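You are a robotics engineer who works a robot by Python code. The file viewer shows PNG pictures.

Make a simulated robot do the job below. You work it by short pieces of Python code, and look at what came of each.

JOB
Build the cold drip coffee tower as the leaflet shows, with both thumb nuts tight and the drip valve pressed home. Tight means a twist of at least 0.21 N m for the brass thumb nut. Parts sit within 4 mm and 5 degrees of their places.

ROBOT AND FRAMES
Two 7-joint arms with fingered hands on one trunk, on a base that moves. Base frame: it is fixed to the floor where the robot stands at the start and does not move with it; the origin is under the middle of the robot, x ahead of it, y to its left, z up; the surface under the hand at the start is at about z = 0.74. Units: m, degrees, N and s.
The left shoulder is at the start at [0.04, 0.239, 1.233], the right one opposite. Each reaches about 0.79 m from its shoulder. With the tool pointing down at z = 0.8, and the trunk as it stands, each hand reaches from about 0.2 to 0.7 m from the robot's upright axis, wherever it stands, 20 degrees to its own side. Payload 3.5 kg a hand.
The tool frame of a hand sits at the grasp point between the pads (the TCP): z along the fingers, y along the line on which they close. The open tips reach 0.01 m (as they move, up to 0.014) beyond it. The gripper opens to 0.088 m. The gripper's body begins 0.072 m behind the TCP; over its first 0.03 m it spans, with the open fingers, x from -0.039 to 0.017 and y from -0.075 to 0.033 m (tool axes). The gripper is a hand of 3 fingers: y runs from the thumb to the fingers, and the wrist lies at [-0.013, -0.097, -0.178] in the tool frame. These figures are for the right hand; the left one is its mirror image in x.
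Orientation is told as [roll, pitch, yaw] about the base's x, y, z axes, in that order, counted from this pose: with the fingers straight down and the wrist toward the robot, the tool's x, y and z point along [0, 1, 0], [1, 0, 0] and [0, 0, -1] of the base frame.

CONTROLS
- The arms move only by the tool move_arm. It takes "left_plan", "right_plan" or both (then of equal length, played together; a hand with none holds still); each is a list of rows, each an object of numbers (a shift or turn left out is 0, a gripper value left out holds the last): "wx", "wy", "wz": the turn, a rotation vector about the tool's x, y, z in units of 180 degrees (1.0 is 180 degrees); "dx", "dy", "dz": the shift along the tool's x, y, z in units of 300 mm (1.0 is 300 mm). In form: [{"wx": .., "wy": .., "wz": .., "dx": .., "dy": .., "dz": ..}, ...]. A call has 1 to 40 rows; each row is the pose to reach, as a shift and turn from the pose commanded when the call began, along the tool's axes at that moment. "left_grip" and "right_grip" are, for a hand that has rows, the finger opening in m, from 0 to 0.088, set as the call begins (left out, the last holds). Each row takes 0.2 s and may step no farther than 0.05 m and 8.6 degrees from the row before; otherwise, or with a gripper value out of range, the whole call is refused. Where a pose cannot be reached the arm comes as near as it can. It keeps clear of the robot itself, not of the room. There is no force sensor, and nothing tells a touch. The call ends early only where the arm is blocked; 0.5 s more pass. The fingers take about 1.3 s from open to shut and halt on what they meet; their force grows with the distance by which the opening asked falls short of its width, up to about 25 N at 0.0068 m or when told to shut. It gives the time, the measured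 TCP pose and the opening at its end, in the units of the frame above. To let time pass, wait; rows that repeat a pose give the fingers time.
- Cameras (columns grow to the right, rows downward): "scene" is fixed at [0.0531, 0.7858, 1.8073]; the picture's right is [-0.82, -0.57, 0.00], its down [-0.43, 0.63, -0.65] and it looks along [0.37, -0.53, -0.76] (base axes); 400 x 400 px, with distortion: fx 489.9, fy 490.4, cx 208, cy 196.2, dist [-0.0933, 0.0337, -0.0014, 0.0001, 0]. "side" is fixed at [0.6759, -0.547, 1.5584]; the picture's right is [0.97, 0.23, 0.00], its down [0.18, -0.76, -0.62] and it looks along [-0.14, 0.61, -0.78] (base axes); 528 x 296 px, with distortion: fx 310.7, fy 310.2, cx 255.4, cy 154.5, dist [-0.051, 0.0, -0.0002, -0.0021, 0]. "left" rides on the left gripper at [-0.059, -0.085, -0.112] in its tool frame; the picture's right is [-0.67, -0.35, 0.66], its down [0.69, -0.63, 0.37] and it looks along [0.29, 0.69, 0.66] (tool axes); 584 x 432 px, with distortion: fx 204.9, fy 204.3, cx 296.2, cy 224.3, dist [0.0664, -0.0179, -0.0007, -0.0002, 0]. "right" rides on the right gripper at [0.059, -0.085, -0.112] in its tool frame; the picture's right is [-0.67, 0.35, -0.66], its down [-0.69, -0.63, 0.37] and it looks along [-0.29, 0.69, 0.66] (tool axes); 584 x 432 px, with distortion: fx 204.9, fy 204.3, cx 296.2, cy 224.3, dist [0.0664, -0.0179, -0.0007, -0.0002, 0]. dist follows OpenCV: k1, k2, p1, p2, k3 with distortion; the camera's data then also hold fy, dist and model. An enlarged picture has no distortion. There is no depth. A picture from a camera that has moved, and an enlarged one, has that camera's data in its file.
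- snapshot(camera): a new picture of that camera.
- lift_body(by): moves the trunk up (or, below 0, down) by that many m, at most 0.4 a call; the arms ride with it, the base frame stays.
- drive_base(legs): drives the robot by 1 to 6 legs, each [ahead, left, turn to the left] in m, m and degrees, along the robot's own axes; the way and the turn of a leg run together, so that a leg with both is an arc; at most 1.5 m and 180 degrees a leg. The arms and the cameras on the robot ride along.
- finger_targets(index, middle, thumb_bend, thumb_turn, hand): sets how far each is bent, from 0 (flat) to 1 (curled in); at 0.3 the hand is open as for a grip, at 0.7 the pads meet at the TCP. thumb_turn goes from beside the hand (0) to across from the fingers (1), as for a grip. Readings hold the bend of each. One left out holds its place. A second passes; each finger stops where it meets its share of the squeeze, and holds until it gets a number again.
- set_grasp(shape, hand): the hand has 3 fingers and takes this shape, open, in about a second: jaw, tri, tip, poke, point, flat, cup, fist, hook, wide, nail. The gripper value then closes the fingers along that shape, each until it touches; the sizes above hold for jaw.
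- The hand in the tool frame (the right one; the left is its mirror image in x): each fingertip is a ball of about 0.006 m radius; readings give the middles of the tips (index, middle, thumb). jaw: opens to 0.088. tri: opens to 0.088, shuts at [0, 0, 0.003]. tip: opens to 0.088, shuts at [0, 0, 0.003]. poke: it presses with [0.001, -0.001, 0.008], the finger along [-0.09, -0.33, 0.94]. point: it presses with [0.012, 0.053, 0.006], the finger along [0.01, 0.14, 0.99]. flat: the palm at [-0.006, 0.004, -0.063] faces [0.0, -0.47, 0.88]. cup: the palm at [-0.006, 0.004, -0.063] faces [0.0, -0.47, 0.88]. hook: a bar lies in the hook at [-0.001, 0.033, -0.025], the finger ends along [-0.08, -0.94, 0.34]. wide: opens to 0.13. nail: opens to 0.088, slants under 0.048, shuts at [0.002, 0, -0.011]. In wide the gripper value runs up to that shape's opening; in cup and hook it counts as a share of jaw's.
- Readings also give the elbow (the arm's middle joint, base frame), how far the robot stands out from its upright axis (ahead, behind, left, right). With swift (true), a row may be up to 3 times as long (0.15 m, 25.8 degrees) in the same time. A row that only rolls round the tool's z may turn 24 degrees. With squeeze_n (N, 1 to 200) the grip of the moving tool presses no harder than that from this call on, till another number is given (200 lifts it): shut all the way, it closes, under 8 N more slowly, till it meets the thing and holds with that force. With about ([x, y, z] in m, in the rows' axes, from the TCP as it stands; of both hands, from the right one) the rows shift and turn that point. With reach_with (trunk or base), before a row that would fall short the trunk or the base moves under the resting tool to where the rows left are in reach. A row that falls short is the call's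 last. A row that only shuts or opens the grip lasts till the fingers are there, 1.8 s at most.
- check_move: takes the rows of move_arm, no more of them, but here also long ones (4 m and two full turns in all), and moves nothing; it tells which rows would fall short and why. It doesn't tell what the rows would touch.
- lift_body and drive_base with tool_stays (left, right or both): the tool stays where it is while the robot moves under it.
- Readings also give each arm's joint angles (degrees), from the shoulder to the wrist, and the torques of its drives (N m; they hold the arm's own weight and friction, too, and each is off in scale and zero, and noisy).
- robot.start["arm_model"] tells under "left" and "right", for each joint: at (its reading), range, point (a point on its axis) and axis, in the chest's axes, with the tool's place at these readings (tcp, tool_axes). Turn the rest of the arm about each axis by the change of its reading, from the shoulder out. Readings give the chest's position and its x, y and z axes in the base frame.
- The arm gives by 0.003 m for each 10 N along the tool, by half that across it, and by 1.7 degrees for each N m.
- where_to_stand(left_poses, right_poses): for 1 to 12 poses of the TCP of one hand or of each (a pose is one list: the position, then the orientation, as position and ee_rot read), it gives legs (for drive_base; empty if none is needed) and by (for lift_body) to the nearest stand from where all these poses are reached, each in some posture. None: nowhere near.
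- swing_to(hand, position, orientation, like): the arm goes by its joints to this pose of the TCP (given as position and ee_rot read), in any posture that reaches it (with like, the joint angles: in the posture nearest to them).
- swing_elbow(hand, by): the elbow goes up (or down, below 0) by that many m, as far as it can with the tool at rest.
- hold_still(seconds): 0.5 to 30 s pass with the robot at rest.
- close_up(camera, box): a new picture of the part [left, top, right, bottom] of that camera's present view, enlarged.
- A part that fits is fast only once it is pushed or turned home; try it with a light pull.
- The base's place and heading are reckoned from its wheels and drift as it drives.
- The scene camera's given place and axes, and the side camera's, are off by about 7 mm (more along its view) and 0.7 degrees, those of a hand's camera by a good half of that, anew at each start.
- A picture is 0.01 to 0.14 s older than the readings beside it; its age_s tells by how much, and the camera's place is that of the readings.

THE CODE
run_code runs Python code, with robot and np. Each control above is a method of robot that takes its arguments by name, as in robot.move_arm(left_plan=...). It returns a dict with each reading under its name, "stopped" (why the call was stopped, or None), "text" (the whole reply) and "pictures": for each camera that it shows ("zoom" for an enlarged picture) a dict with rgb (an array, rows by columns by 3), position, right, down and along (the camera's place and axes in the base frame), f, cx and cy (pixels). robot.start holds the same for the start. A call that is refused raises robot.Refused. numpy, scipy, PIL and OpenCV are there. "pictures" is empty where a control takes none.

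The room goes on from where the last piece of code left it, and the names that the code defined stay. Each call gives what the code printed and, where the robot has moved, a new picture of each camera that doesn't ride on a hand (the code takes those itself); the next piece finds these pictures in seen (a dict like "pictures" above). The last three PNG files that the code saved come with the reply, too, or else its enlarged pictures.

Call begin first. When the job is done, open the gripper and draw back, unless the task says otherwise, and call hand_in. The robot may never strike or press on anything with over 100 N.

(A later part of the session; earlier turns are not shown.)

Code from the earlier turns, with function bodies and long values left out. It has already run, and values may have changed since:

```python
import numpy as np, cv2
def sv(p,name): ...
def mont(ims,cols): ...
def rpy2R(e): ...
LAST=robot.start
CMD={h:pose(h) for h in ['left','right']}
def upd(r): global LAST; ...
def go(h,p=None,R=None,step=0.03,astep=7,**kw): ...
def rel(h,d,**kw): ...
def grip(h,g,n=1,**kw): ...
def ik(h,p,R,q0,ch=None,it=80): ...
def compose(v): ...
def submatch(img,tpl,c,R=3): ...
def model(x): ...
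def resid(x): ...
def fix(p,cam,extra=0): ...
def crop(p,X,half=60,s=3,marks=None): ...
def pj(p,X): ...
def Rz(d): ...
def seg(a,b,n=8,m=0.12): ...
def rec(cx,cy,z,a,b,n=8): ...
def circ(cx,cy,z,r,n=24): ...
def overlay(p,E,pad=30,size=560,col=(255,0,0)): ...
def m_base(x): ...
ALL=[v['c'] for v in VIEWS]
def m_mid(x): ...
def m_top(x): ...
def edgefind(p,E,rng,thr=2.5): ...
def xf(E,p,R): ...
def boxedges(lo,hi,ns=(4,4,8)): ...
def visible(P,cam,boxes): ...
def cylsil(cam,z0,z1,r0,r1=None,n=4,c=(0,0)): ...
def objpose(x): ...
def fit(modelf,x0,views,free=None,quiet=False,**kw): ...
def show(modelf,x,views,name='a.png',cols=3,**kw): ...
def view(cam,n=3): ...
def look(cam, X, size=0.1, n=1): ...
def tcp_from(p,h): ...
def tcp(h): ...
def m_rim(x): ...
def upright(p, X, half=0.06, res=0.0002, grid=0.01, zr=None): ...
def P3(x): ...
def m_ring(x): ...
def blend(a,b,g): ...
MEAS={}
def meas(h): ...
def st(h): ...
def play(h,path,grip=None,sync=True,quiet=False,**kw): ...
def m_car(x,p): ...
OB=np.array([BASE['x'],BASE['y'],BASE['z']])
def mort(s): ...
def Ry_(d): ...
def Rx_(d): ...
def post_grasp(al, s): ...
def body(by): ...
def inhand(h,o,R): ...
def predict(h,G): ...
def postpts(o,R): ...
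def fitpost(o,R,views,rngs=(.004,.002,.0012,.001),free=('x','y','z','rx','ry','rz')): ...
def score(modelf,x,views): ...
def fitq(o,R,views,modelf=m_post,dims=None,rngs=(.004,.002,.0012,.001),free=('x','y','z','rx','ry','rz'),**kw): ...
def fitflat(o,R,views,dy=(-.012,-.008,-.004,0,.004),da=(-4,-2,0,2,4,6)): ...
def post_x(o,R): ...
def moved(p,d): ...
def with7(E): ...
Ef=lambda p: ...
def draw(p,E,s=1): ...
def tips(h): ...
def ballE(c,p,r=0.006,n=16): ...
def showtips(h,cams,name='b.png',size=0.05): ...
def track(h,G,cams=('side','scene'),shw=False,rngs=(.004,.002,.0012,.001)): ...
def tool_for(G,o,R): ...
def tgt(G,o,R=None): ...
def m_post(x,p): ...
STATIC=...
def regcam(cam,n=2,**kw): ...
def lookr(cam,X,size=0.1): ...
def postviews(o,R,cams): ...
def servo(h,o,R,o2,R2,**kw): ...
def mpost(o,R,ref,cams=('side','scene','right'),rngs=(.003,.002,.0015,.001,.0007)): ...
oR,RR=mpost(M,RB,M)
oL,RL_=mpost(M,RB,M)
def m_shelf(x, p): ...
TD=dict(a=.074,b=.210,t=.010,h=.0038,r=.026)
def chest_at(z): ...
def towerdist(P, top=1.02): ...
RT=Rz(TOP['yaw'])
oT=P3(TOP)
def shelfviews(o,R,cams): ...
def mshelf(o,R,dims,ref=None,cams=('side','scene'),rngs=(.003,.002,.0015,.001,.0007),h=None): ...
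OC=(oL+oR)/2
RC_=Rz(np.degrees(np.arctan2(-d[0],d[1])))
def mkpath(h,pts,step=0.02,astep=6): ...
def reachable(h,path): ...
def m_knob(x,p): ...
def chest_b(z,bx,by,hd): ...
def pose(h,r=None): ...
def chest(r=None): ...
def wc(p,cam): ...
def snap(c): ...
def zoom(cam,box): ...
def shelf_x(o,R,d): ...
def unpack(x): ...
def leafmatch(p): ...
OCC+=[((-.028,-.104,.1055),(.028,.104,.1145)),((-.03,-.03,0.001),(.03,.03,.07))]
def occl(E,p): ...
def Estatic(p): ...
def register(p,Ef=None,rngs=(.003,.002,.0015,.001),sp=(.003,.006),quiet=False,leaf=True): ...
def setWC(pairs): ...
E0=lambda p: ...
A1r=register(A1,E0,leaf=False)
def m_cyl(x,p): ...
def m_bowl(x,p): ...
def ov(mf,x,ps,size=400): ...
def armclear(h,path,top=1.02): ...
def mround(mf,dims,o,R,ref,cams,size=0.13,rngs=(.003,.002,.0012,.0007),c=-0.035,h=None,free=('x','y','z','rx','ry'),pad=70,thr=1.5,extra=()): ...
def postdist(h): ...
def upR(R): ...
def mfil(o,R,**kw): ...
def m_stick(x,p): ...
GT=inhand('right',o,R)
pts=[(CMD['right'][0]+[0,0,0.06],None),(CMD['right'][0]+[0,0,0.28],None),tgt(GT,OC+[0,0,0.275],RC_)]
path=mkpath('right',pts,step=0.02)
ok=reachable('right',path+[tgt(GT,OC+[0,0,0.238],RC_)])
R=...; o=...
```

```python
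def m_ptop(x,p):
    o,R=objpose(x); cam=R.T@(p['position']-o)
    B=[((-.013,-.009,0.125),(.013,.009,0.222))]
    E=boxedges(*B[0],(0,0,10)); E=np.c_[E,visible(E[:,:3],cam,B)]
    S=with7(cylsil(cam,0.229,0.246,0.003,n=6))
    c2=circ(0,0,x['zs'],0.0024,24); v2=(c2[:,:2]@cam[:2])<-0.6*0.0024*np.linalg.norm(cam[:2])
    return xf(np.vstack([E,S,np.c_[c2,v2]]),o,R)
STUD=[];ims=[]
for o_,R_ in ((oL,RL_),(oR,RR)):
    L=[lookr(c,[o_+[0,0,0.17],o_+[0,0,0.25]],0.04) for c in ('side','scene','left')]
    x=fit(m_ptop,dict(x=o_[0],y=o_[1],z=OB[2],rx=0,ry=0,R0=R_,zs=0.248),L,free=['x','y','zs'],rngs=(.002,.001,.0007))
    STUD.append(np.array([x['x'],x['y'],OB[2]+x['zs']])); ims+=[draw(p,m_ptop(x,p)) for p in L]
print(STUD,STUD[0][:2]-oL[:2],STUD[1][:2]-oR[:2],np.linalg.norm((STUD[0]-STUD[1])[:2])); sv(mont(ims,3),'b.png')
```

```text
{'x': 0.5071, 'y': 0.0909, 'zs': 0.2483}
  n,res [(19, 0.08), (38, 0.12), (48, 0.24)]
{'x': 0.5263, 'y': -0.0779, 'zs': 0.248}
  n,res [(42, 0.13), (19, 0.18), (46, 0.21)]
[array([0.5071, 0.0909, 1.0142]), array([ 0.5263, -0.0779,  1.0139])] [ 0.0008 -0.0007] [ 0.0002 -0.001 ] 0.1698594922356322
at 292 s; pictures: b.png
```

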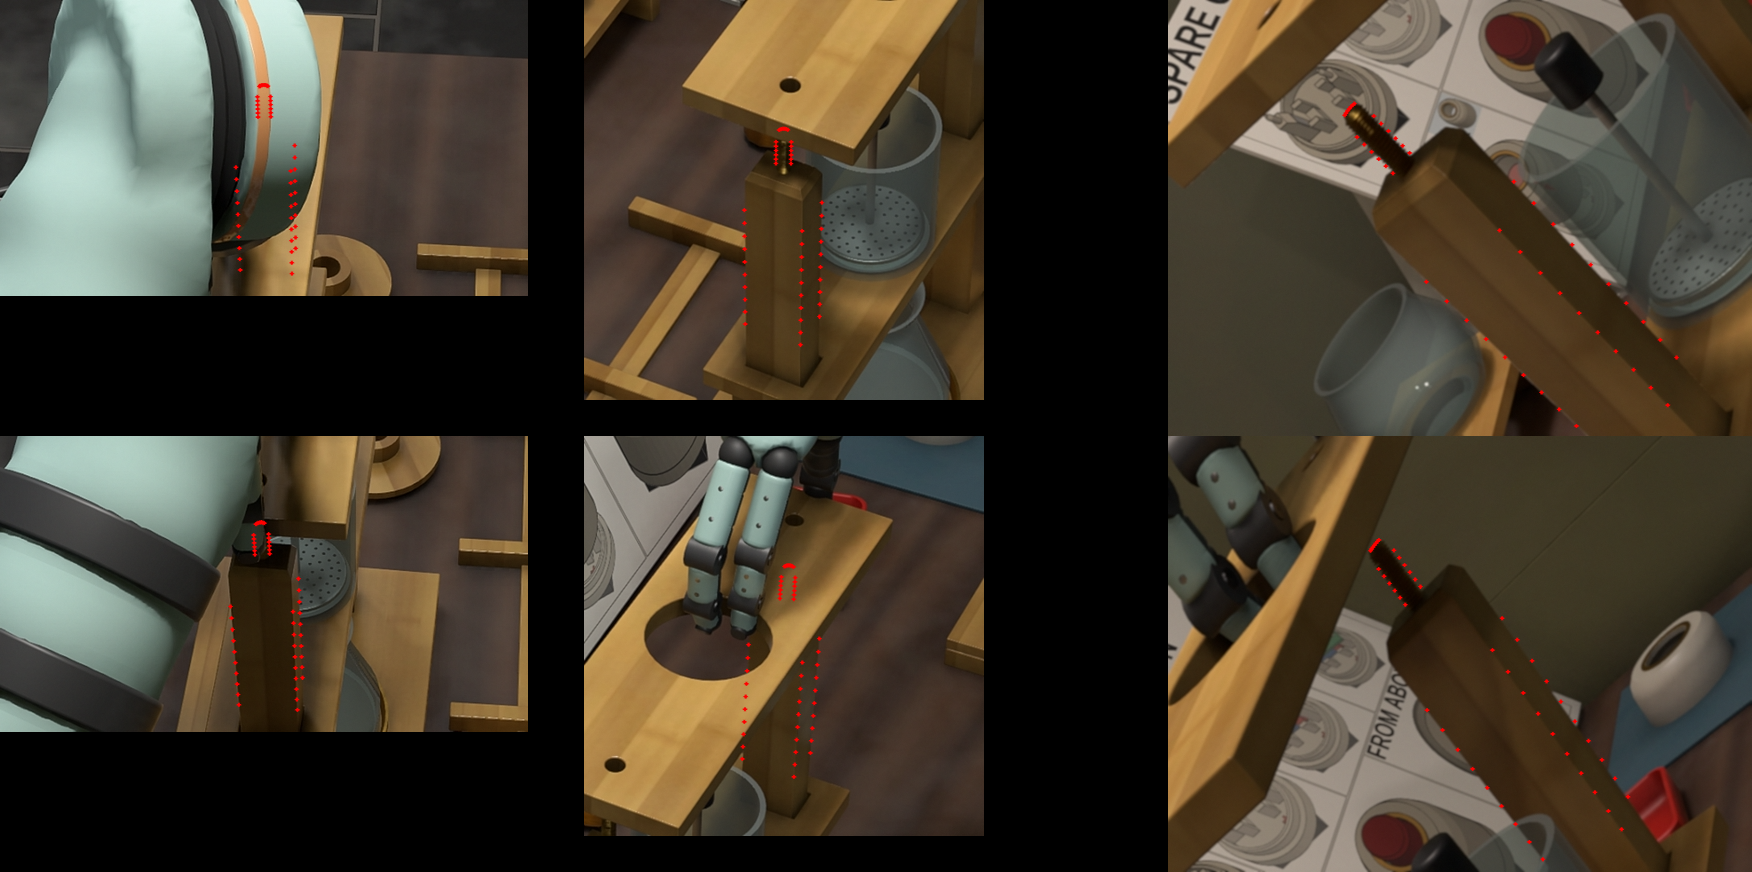

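```python
OC2=(STUD[0]+STUD[1])/2*0.6+0.4*OC; OC2[2]=OB[2]; d=STUD[0]-STUD[1]; RC2=Rz(np.degrees(np.arctan2(-d[0],d[1]))*0.6+0.4*6.67); print(OC2)
def mtop(o,R,**kw):
    o,R=mshelf(o,R,TD,OC2,h='right',cams=('side','scene','left'),**kw)
    print('  holes off',[((o+R@[0,s*.085,-0.01]-OC2-RC2@[0,s*.085,0])*1000).round(1).tolist() for s in (1,-1)]); return o,R
servo('right',o,R,OC2+[0,0,0.263],RC2,step=0.004)
o,R=mtop(OC2+[0,0,0.263],RC2)
servo('right',o,R,OC2+[0,0,0.2605],RC2,step=0.004)
o,R=mtop(OC2+[0,0,0.2605],RC2)
```

```text
[0.5165 0.0069 0.7659]
right t 292.7 pos [ 0.5238 -0.0571  1.0272] rot [ 0.2 -0.8 96.4] gap 0.0755 err [0.8 0.8 0. ] [-0.09 -0.15  0.18] q [  59   45  -32  112  121 -100   10] T [13.02, 4.23, 5.48, 1.76, 0.18, 0.42, 0.13]
shelf off mm [  0.7   0.3 263.5] deg [-0.06 -0.15  0.18] score 0.4
  tips [[-6.5, -23.0, -4.7], [8.0, -20.9, -5.9], [-0.9, -110.2, -5.3]]
  holes off [[0.5, 0.4, 253.4], [0.8, 0.4, 253.6]]
right t 293.2 pos [ 0.523  -0.0579  1.0229] rot [ 0.3 -0.8 96.4] gap 0.0755 err [ 0.8  0.3 -1.3] [-0.09 -0.24  0.29] q [  59   45  -32  112  120 -100   10] T [12.81, 3.97, 5.46, 1.55, 0.2, 0.45, 0.15]
shelf off mm [ -0.3   0.2 260.9] deg [-0.06 -0.2   0.22] score 0.4
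  tips [[-6.4, -23.6, -6.4], [8.1, -21.5, -7.6], [-0.9, -110.8, -7.0]]
  holes off [[-0.5, 0.1, 250.8], [-0.0, 0.1, 251.0]]
at 293 s; pictures: scene, side, a.png
```

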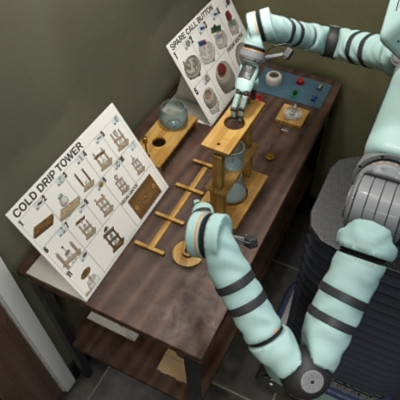

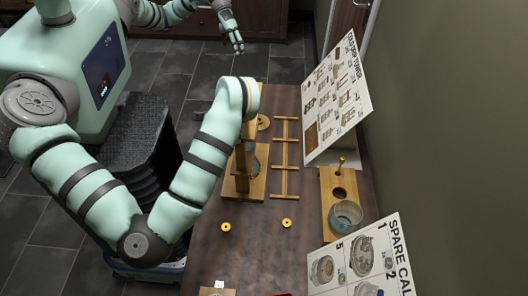

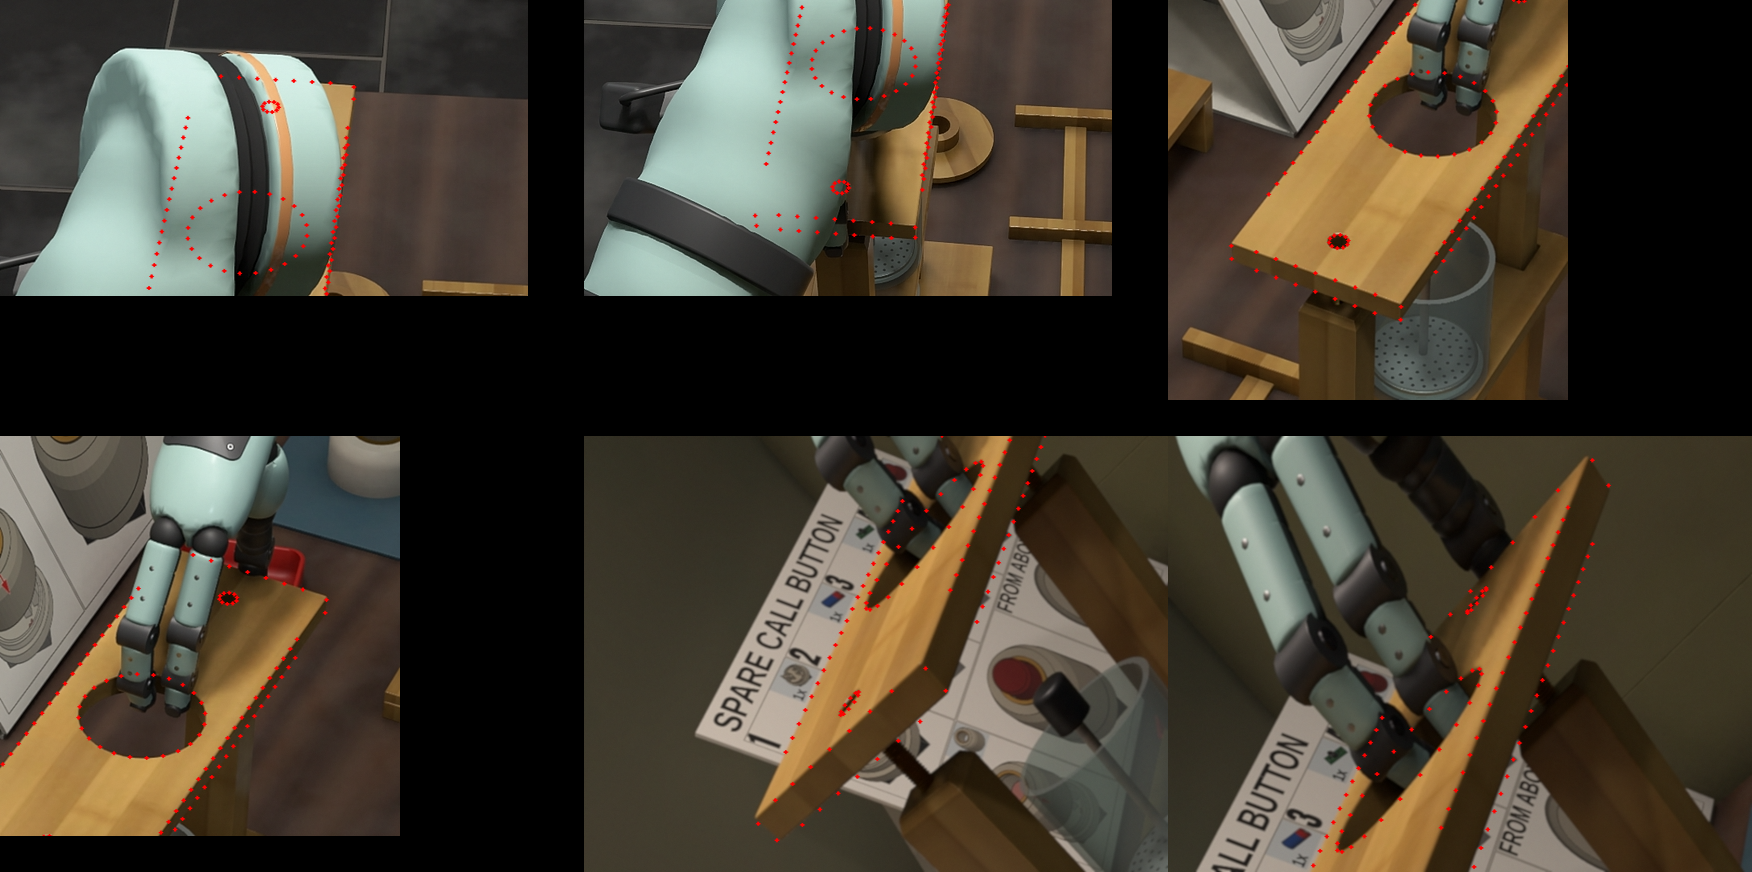

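```python
servo('right',o,R,OC2+[0,0,0.254],RC2,step=0.0015)
o,R=mtop(OC2+[0,0,0.254],RC2)
```

```text
right t 294.5 pos [ 0.5238 -0.0592  1.0158] rot [ 0.9 -0.8 96.1] gap 0.0755 err [ 1.4 -0.8 -1.4] [-0.23  0.19  0.13] q [  57   44  -32  112  120 -100   10] T [12.88, 4.31, 5.38, 1.86, 0.15, 0.38, 0.11]
shelf off mm [  0.3  -1.2 254.4] deg [-0.09  0.56  0.02] score 0.38
  tips [[-6.0, -23.5, -7.0], [8.5, -21.4, -8.1], [-0.7, -110.8, -7.6]]
  holes off [[0.4, -1.2, 244.2], [0.2, -1.2, 244.5]]
at 295 s; pictures: scene, side, a.png
```

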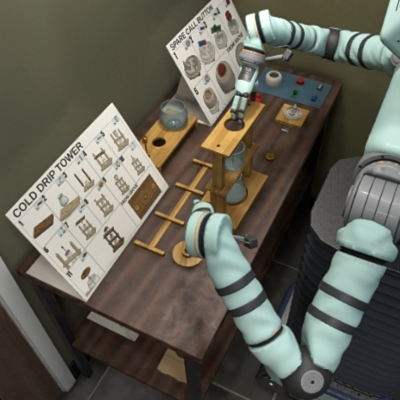

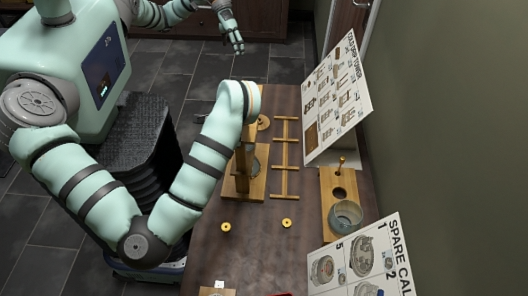

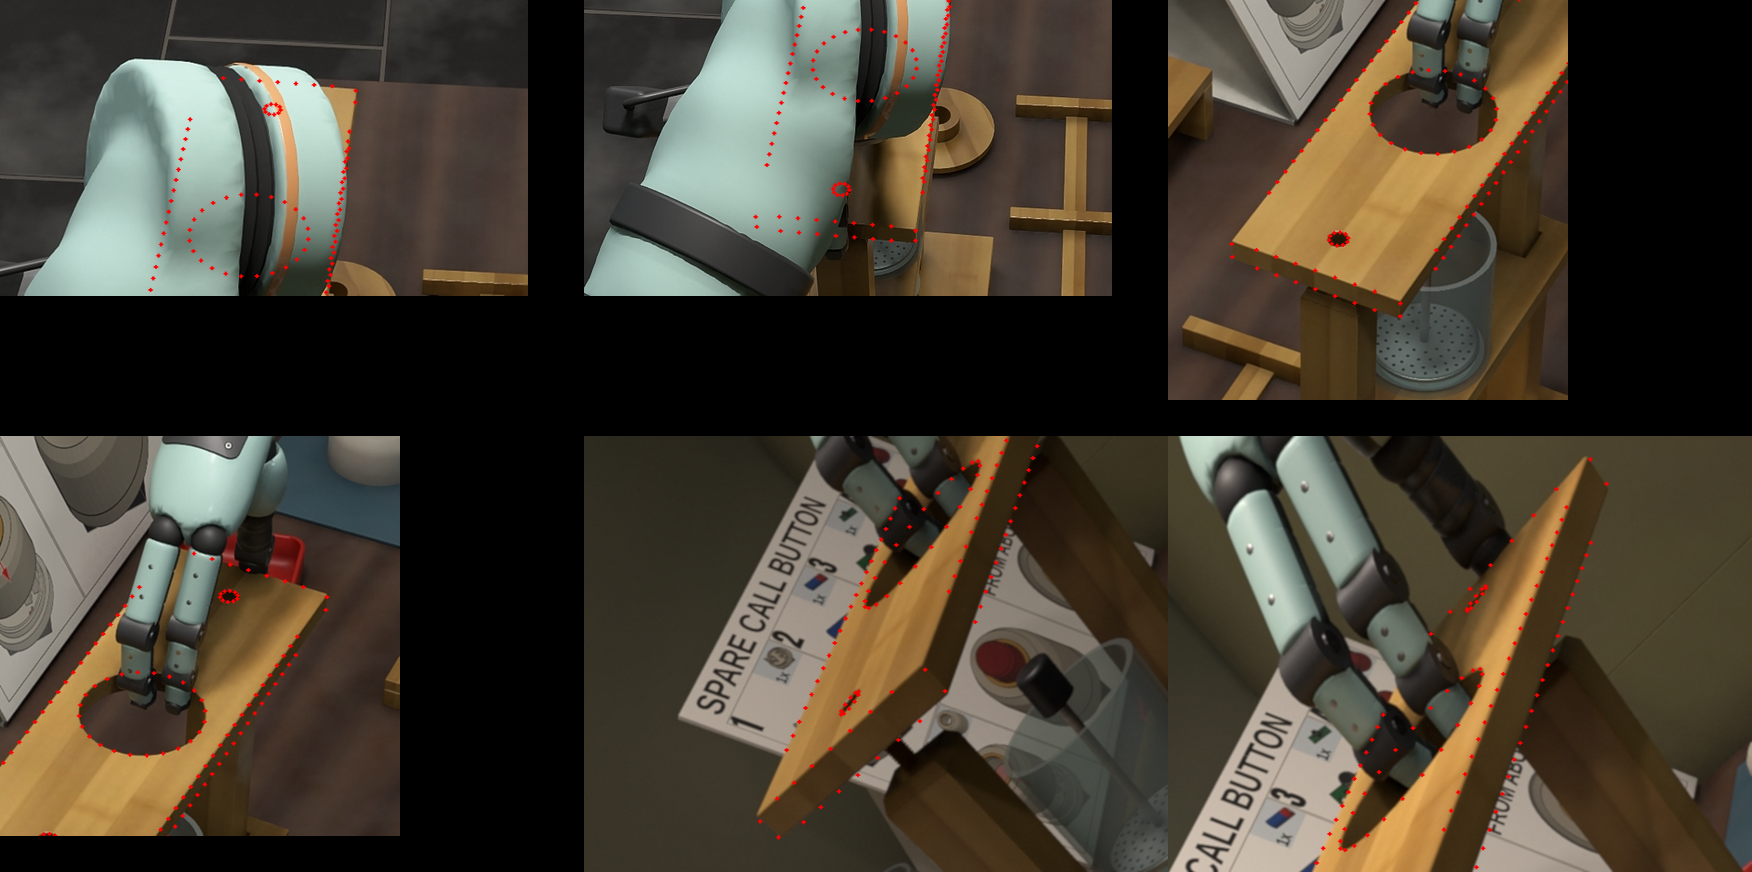

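```python
rel('right',[-0.0003,0.0012,-0.008],step=0.002,sync=False)
o,R=mtop(o+[0,0.001,-0.008],R)
servo('right',o,R,OC2+[0,0.0003,0.2372],RC2,step=0.002)
o,R=mtop(OC2+[0,0,0.238],RC2)
```

```text
right t 295.9 pos [ 0.5222 -0.0577  1.0099] rot [ 0.8 -0.8 96.1] gap 0.0752 err [ 0.2 -0.5  0.8] [-0.22  0.06  0.11] q [  56   44  -32  112  119 -100   10] T [12.74, 3.8, 5.5, 1.68, 0.19, 0.41, 0.11]
shelf off mm [  0.3   0.2 246.7] deg [-0.13  0.4  -0.03] score 0.37
  tips [[-6.4, -23.1, -4.5], [7.1, -21.2, -6.4], [-2.1, -109.8, -5.8]]
  holes off [[0.4, 0.3, 236.5], [0.1, 0.2, 236.9]]
right t 297.4 pos [ 0.5223 -0.0572  1.0011] rot [ 0.4 -1.1 96.2] gap 0.0748 err [ 0.4 -0.1  1.6] [-0.03  0.12  0.12] q [ 55  43 -32 112 117 -99   8] T [11.48, 3.81, 3.76, 1.29, 0.03, -0.04, 0.11]
shelf off mm [ -0.1   1.1 239.8] deg [ 0.11 -0.04 -0.26] score 0.37
  tips [[-5.9, -23.5, -6.0], [7.6, -21.5, -7.9], [-1.0, -110.2, -7.4]]
  holes off [[0.2, 1.1, 229.9], [-0.8, 1.0, 229.6]]
at 297 s; pictures: scene, side, a.png
```

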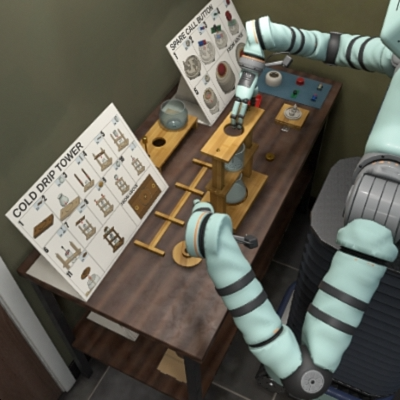

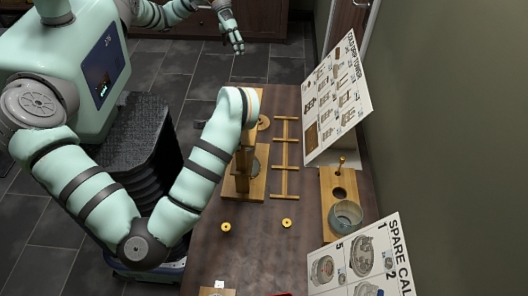

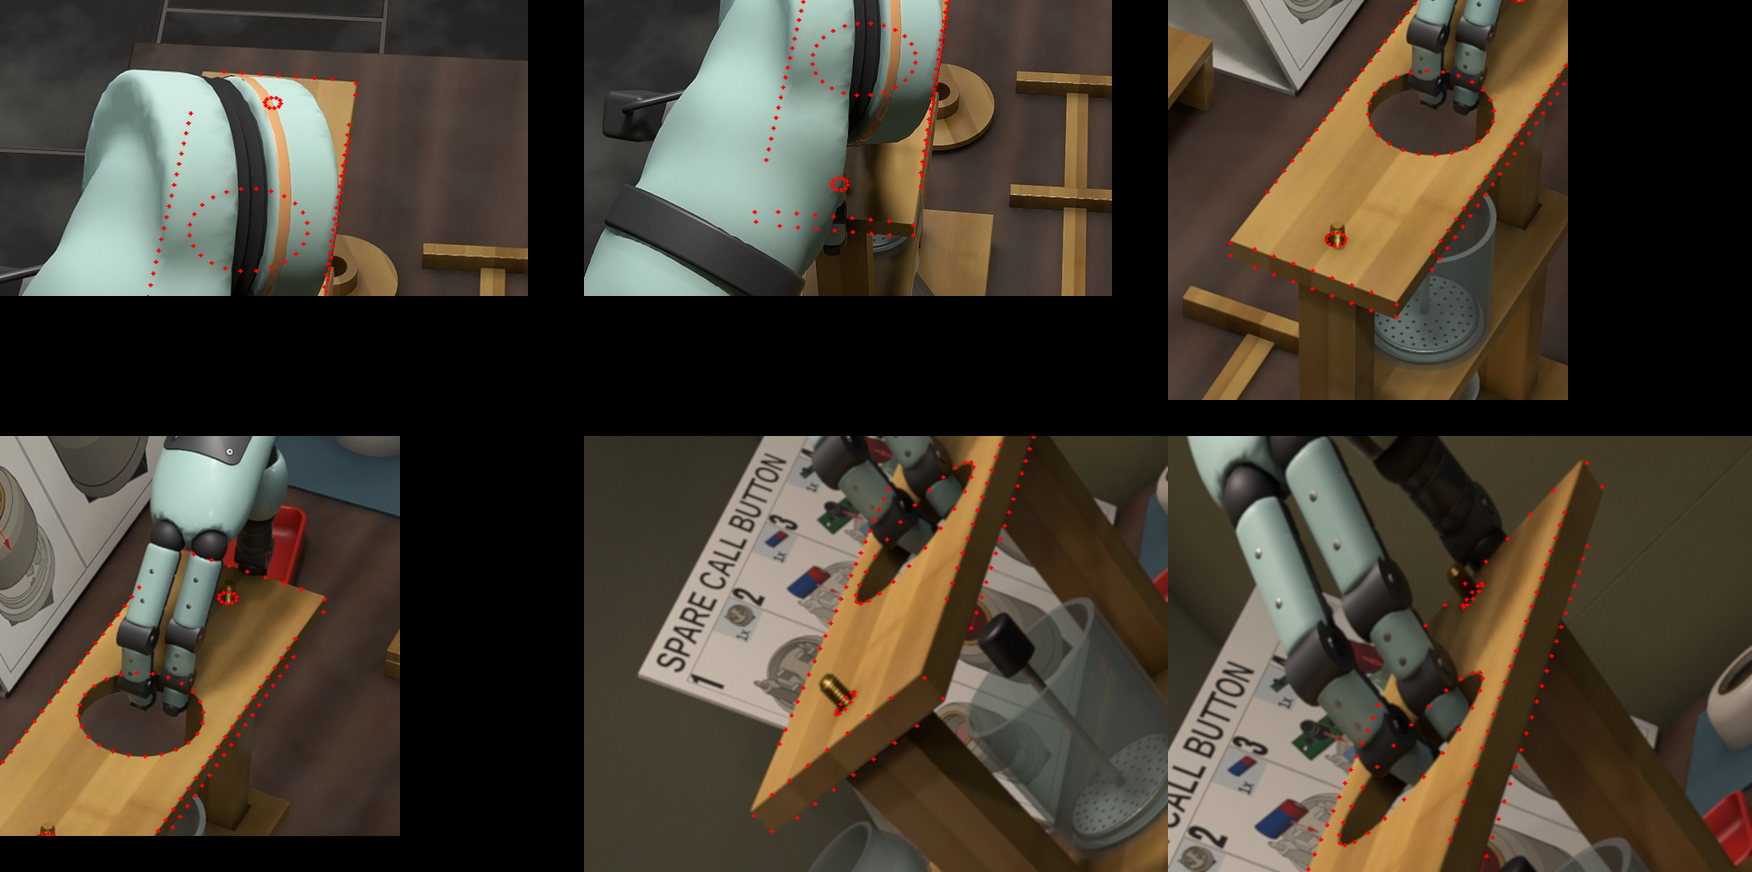

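```python
rel('right',[0,-0.0003,0.0012],sync=False,quiet=True)
grip('right',0.088)
CMD['right']=blend(CMD['right'],MEAS['right'],0.8)
rel('right',[0,0,0.025],step=0.005,quiet=True)
path=mkpath('right',[(CMD['right'][0]+[0,0,0.03],None),([0.55,-0.22,1.06],[0,0,70]),([0.56,-0.26,0.88],[0,0,40])])
if reachable('right',path): play('right',path)
oTB,RTB=mtop(OC2+[0,0,0.24],RC2)
OCC+=[((-.036,-.104,.2305),(.036,.104,.2395))]
STATIC['topb']=lambda p:m_shelf(shelf_x(oTB,RTB,TD),p)
Q=regcam('right',3)
N1=np.array([0.5048,-0.1958,0.7534]); N2=np.array([0.6713,-0.1453,0.7534])
ims=[]
for n_ in (N1,N2):
    ims+=[upright(lookr(c,n_,0.04),n_,half=0.022,res=0.0001,grid=0.005,zr=(0.728,0.772)) for c in ('right','scene')]+[upright(p,n_,half=0.022,res=0.0001,grid=0.005,zr=(0.728,0.772)) for p in (ALL[10],A1r)]
sv(mont(ims,4),'b.png')
```

```text
right t 299.1 pos [ 0.5232 -0.0573  1.0001] rot [ 0.5 -1.  96.2] gap 0.0845 err [ 1.4  0.2 -0.6] [-0.12  0.2   0.07] q [ 55  43 -32 112 117 -99   8] T [12.35, 4.29, 5.22, 1.77, 0.13, 0.3, 0.05]
right t 305.8 pos [ 0.5601 -0.258   0.8814] rot [ 0.   0.  40.3] gap 0.0842 err [0.1 2.  1.4] [0.02 0.05 0.26] q [ 13  56 -10 121  80 -79  26] T [7.35, 7.23, 4.55, 3.09, 0.0, 0.27, 0.12]
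shelf off mm [  0.4   0.  239.5] deg [ 0.03 -0.06 -0.16] score 0.56
  tips [[52.1, -236.3, -125.7], [60.3, -247.8, -127.7], [-28.6, -297.2, -125.4]]
  holes off [[0.8, 0.1, 229.5], [0.1, 0.0, 229.4]]
reg world mm [-0.9 -2.4  0.5] deg [-0.16  0.1   0.05] n 123 50 med 0.18 0.04
at 306 s; pictures: scene, side, a.png, b.png
```

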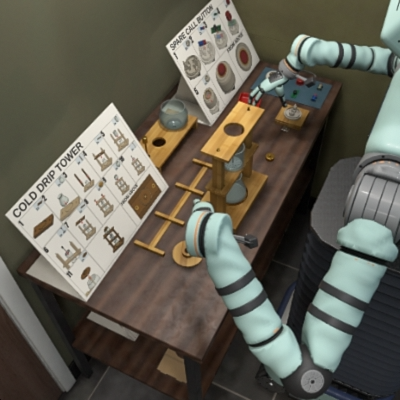

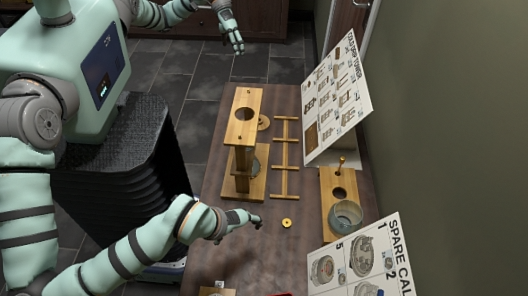

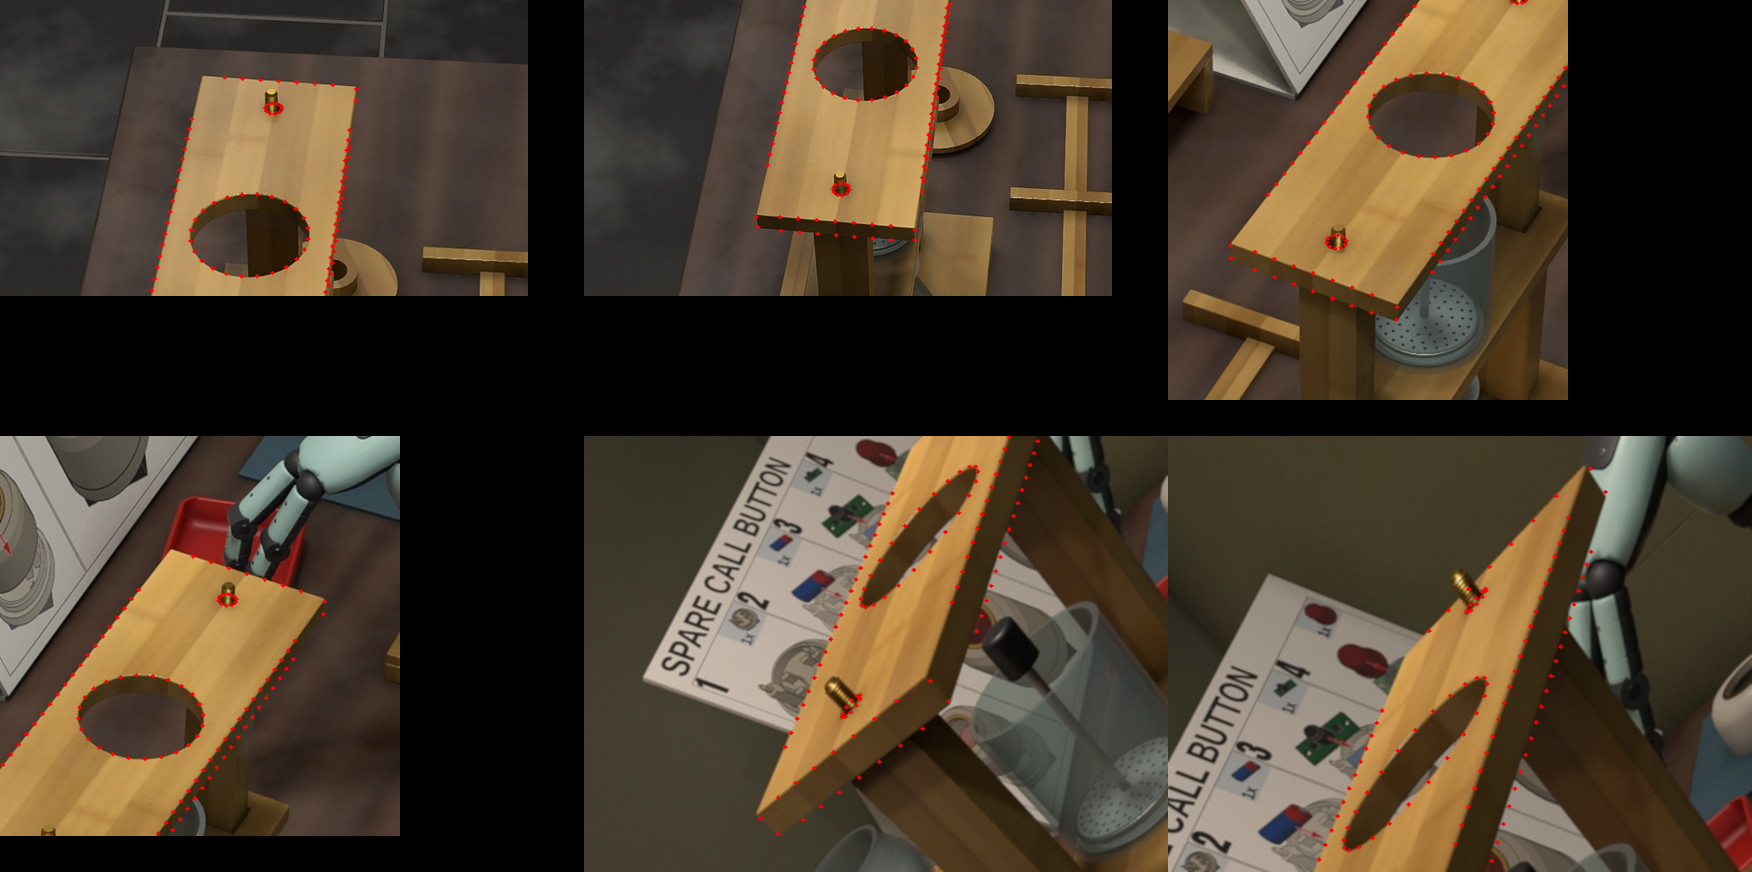

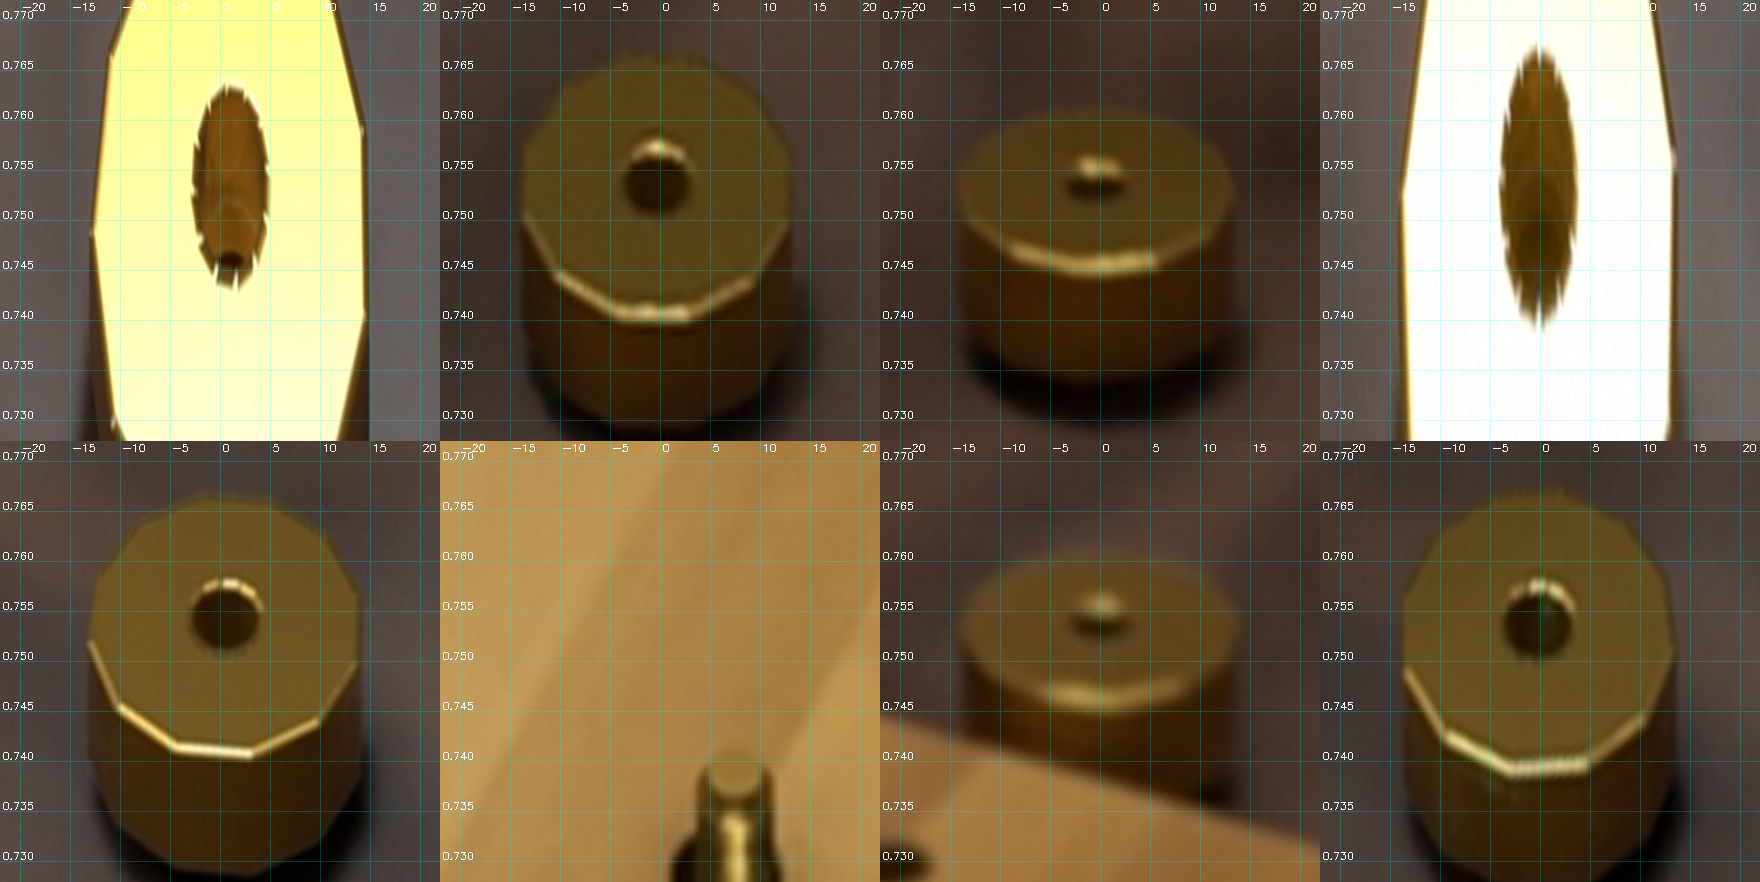

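```python
def m_nut(x,p):
    o,R=objpose(x); cam=R.T@(p['position']-o)   # origin: middle of the top face
    a=np.radians(np.arange(12)*30+x['ph']); Vx=np.c_[x['r']*np.cos(a),x['r']*np.sin(a),np.zeros(12)]
    E=np.vstack([seg(Vx[i],Vx[(i+1)%12],3,0.25) for i in range(12)])
    c=circ(0,0,0,x['ri'],12)
    lo=circ(0,0,-x['hk'],x['r']*0.985,24); v=(lo[:,:2]@cam[:2])>0.4*x['r']*np.linalg.norm(cam[:2])
    return xf(np.vstack([with7(E),with7(c),with7(cylsil(cam,-x['hk'],-0.001,x['r']*0.985,n=4)),np.c_[lo,v]]),o,R)
def fitnut(o,views,free=('x','y','z','ph'),R=np.eye(3),phs=(0,10,20),rngs=(.002,.001,.0006),ND_=None):
    best=None
    for ph in phs:
        x=fit(m_nut,dict(x=o[0],y=o[1],z=o[2],rx=0,ry=0,R0=R,**{**(ND_ or ND),'ph':ph}),views,free=list(free),rngs=rngs,quiet=True)
        s=0
        for p in views:
            E=m_nut(x,p); m=edgefind(p,E,0.0006)
            if len(m): s+=np.exp(-(((pj(p,E[m[:,0].astype(int),:3])-m[:,1:3])*m[:,3:5]).sum(1)/m[:,5]/0.0002)**2).sum()
        if best is None or s>best[0]: best=(s,x)
    return best[1]
ND=dict(r=.014,ri=.0036,hk=.011,ph=0)
ims=[]
for n_ in (N1,N2):
    L=[lookr('right',n_,0.04),A1r,ALL[15],ALL[16]]
    x=fitnut(n_,L,free=('x','y','z','ph','r','ri','hk')); print({k:round(float(v),4) for k,v in x.items() if k!='R0'}); n_[:]=P3(x); ims+=ov(m_nut,x,L)
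sv(mont(ims,4),'a.png')
SL=OC2+RC2@[0,.085,0.2395]; SR=OC2+RC2@[0,-.085,0.2395]
bx,by,hd=0.0934,-0.0435,8.3
for cz in (1.18,1.25,1.32):
    c_,C_=chest_at(min(cz,1.25)); c_[2]=cz; ch=(np.array([bx,by,0])+Rz(hd)@c_,Rz(hd)@C_)
    for nm,S_ in (('R',SR),('L',SL)):
        q0,e,P=ik('right',S_+[0,0,0.012],[0,0,50],[55,43,-32,112,100,-100,50],ch); lim=[]
        for sg in (1,-1):
            q=q0.copy(); y=50
            while abs(y)<200:
                q2,e,P=ik('right',S_+[0,0,0.012],[0,0,y+sg*10],q,ch)
                if e>0.001: break
                q=q2;y+=sg*10
            lim.append((y,q.round().tolist()))
        print(cz,nm,lim)
```

```text
{'x': 0.505, 'y': -0.1955, 'z': 0.754, 'rx': 0.0, 'ry': 0.0, 'r': 0.0134, 'ri': 0.0035, 'hk': 0.0158, 'ph': 8.1772}
{'x': 0.6712, 'y': -0.1452, 'z': 0.7537, 'rx': 0.0, 'ry': 0.0, 'r': 0.0139, 'ri': 0.0031, 'hk': 0.0109, 'ph': 6.115}
1.18 R [(150, [68.0, 39.0, -41.0, 90.0, 157.0, -132.0, -26.0]), (-80, [148.0, 12.0, -143.0, 100.0, 162.0, -76.0, 170.0])]
1.18 L [(170, [86.0, 8.0, -48.0, 56.0, 157.0, -140.0, -38.0]), (-60, [142.0, -3.0, -126.0, 73.0, 162.0, -94.0, 170.0])]
1.25 R [(180, [72.0, 32.0, -60.0, 75.0, 162.0, -140.0, -58.0]), (-70, [135.0, 8.0, -142.0, 99.0, 146.0, -67.0, 170.0])]
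1.25 L [(200, [91.0, -12.0, -55.0, 17.0, 159.0, -161.0, -72.0]), (-60, [129.0, -10.0, -129.0, 66.0, 156.0, -91.0, 170.0])]
1.32 R [(200, [68.0, 24.0, -64.0, 67.0, 156.0, -150.0, -72.0]), (-60, [25.0, -19.0, -18.0, 97.0, 19.0, -162.0, 144.0])]
1.32 L [(180, [81.0, -9.0, -54.0, 21.0, 138.0, -133.0, -79.0]), (-40, [44.0, -21.0, -36.0, 72.0, 41.0, -159.0, 158.0])]
at 306 s; pictures: a.png
```

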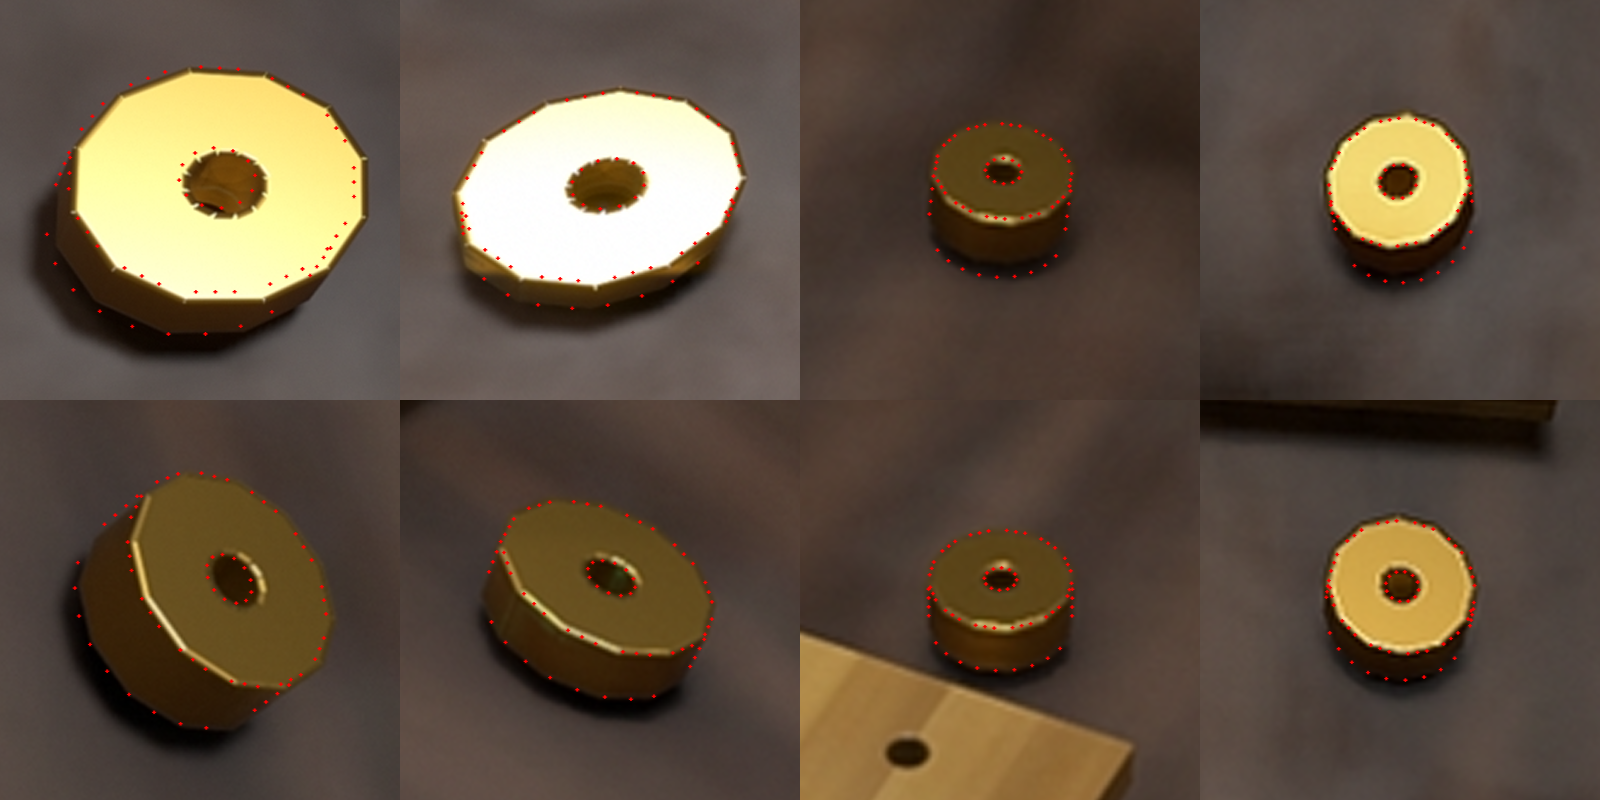

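```python
ND=dict(r=.0139,ri=.0033,hk=.011,ph=0)
upd(robot.set_grasp(shape='tri',hand='right')); grip('right',0.045,quiet=True)
RpN=rpy2R([0,0,53]); gN=N1+[0,0,-0.0025]-0.0005*RpN[:,1]
path=mkpath('right',[(gN+[0,-0.02,0.10],RpN),(gN+[0,0,0.03],RpN)]); armclear('right',path)
if reachable('right',path+[(gN,RpN)]):
    play('right',path)
    go('right',gN+[0,0,0.008],RpN,step=0.008)
    go('right',gN,RpN,step=0.004)
    print(((tips('right')-N1)@RpN*1000).round(1))
    showtips('right',['right','side','scene'],size=0.04)
```

```text
model: least arm-axis distance to tower 0.154, worst ik 0.0000, elbow y -0.51..-0.47 [  7.  44. -21. 118.  66. -71.  10.]
right t 310.3 pos [ 0.5041 -0.1968  0.7797] rot [-0.3  0.2 52.7] gap 0.0448 err [-0.6 -0.8 -1.9] [-0.29 -0.11 -0.29] q [  7  44 -21 118  66 -72  10] T [5.03, 5.94, 3.73, 4.4, 0.05, 0.23, 0.12]
right t 311.3 pos [ 0.5047 -0.1954  0.7605] rot [ 0.3 -0.  53.3] gap 0.0448 err [0.1 0.5 1. ] [0.18 0.2  0.32] q [  6  42 -22 115  65 -68   6] T [5.24, 4.97, 3.7, 4.41, 0.07, 0.28, 0.16]
right t 312.4 pos [ 0.5059 -0.1955  0.7512] rot [ 0.2 -0.4 52.7] gap 0.0448 err [ 1.2  0.4 -0.3] [ 0.45 -0.12 -0.26] q [  6  41 -22 113  64 -66   4] T [4.71, 6.03, 3.77, 4.9, 0.03, 0.34, 0.08]
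[[  6.3  28.4   5.6]
 [ -7.5  29.    6. ]
 [ -0.7 -28.2   5.5]]
at 312 s; pictures: scene, side, b.png
```

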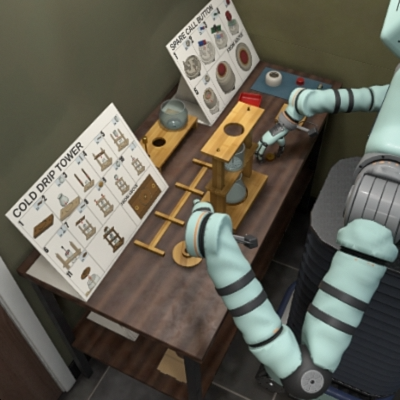

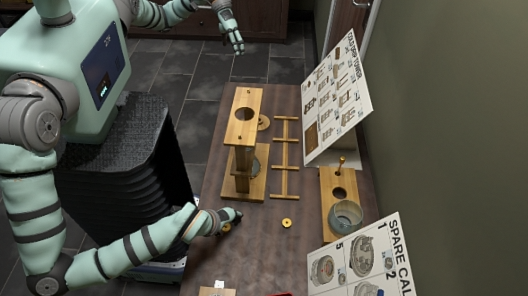

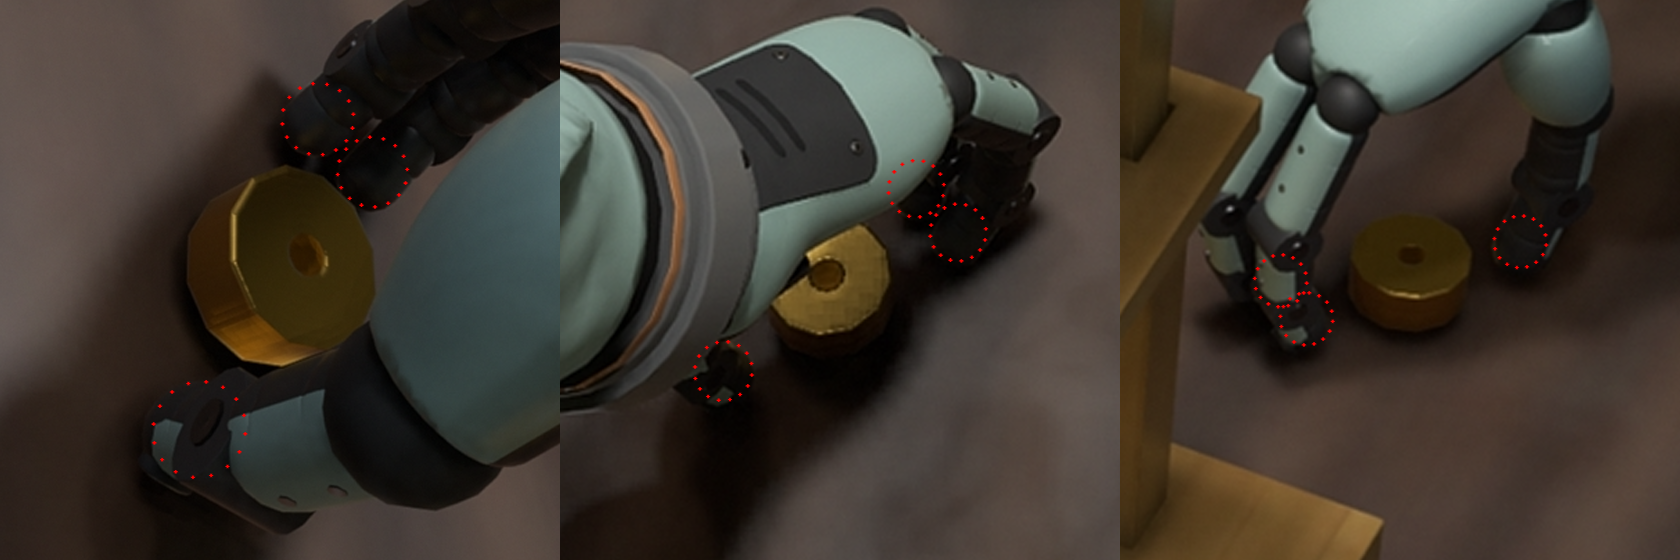

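```python
rel('right',[-0.0007,-0.0002,0.0005],sync=False,quiet=True)
grip('right',0.0,squeeze_n=8)
GN=inhand('right',N1,np.eye(3))
rel('right',[0,0,0.015],step=0.004)
def mnut(o,R,ref,cams=('side','scene'),free=('x','y','z','rx','ry','ph'),h='right',rngs=(.002,.001,.0006),name='a.png',phs=(0,10,20)):
    L=[lookr(c,o+[0,0,-0.006],0.05) for c in cams]; x=fitnut(o,L,free=free,R=R,rngs=rngs,phs=phs); o,R=objpose(x)
    yaw=np.degrees(np.arctan2(R[1,0],R[0,0]))
    print('nut off',((o-ref)*1000).round(1),'bottom',((o-0.0155*R[:,2]-ref)*1000).round(1),'axis',R[:,2].round(3),'ph',round((x['ph']+yaw)%30,1),'score',round(score(m_nut,x,L),2))
    if h: print('  tips',((tips(h)-o)@MEAS[h][1]*1000).round(1).tolist())
    show(m_nut,x,L,pad=60,name=name); return o,R
o,R=mnut(*predict('right',GN),N1,cams=('side','scene','right'))
```

```text
right t 314.4 pos [ 0.5055 -0.1959  0.7518] rot [ 0.2 -0.4 52.7] gap 0.0219 err [ 0.5 -0.1  0. ] [ 0.08 -0.03 -0.06] q [  6  42 -22 113  64 -66   4] T [5.28, 4.78, 3.91, 4.67, 0.06, 0.35, 0.08]
right t 315.5 pos [ 0.5042 -0.1959  0.7668] rot [ 0.1 -0.4 52.8] gap 0.0215 err [-0.8 -0.1  0. ] [ 0.01 -0.04 -0.03] q [  6  43 -22 116  65 -68   7] T [5.74, 5.45, 3.65, 4.2, 0.14, 0.41, 0.04]
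no reg for right
nut off [-2.  -0.6 14.8] bottom [-2.  -1.  -0.7] axis [-0.006  0.023  1.   ] ph 7.2 score 0.42
  tips [[5.7, 17.0, 5.1], [-8.6, 14.9, 5.1], [0.3, -17.8, 3.7]]
at 316 s; pictures: scene, side, a.png
```

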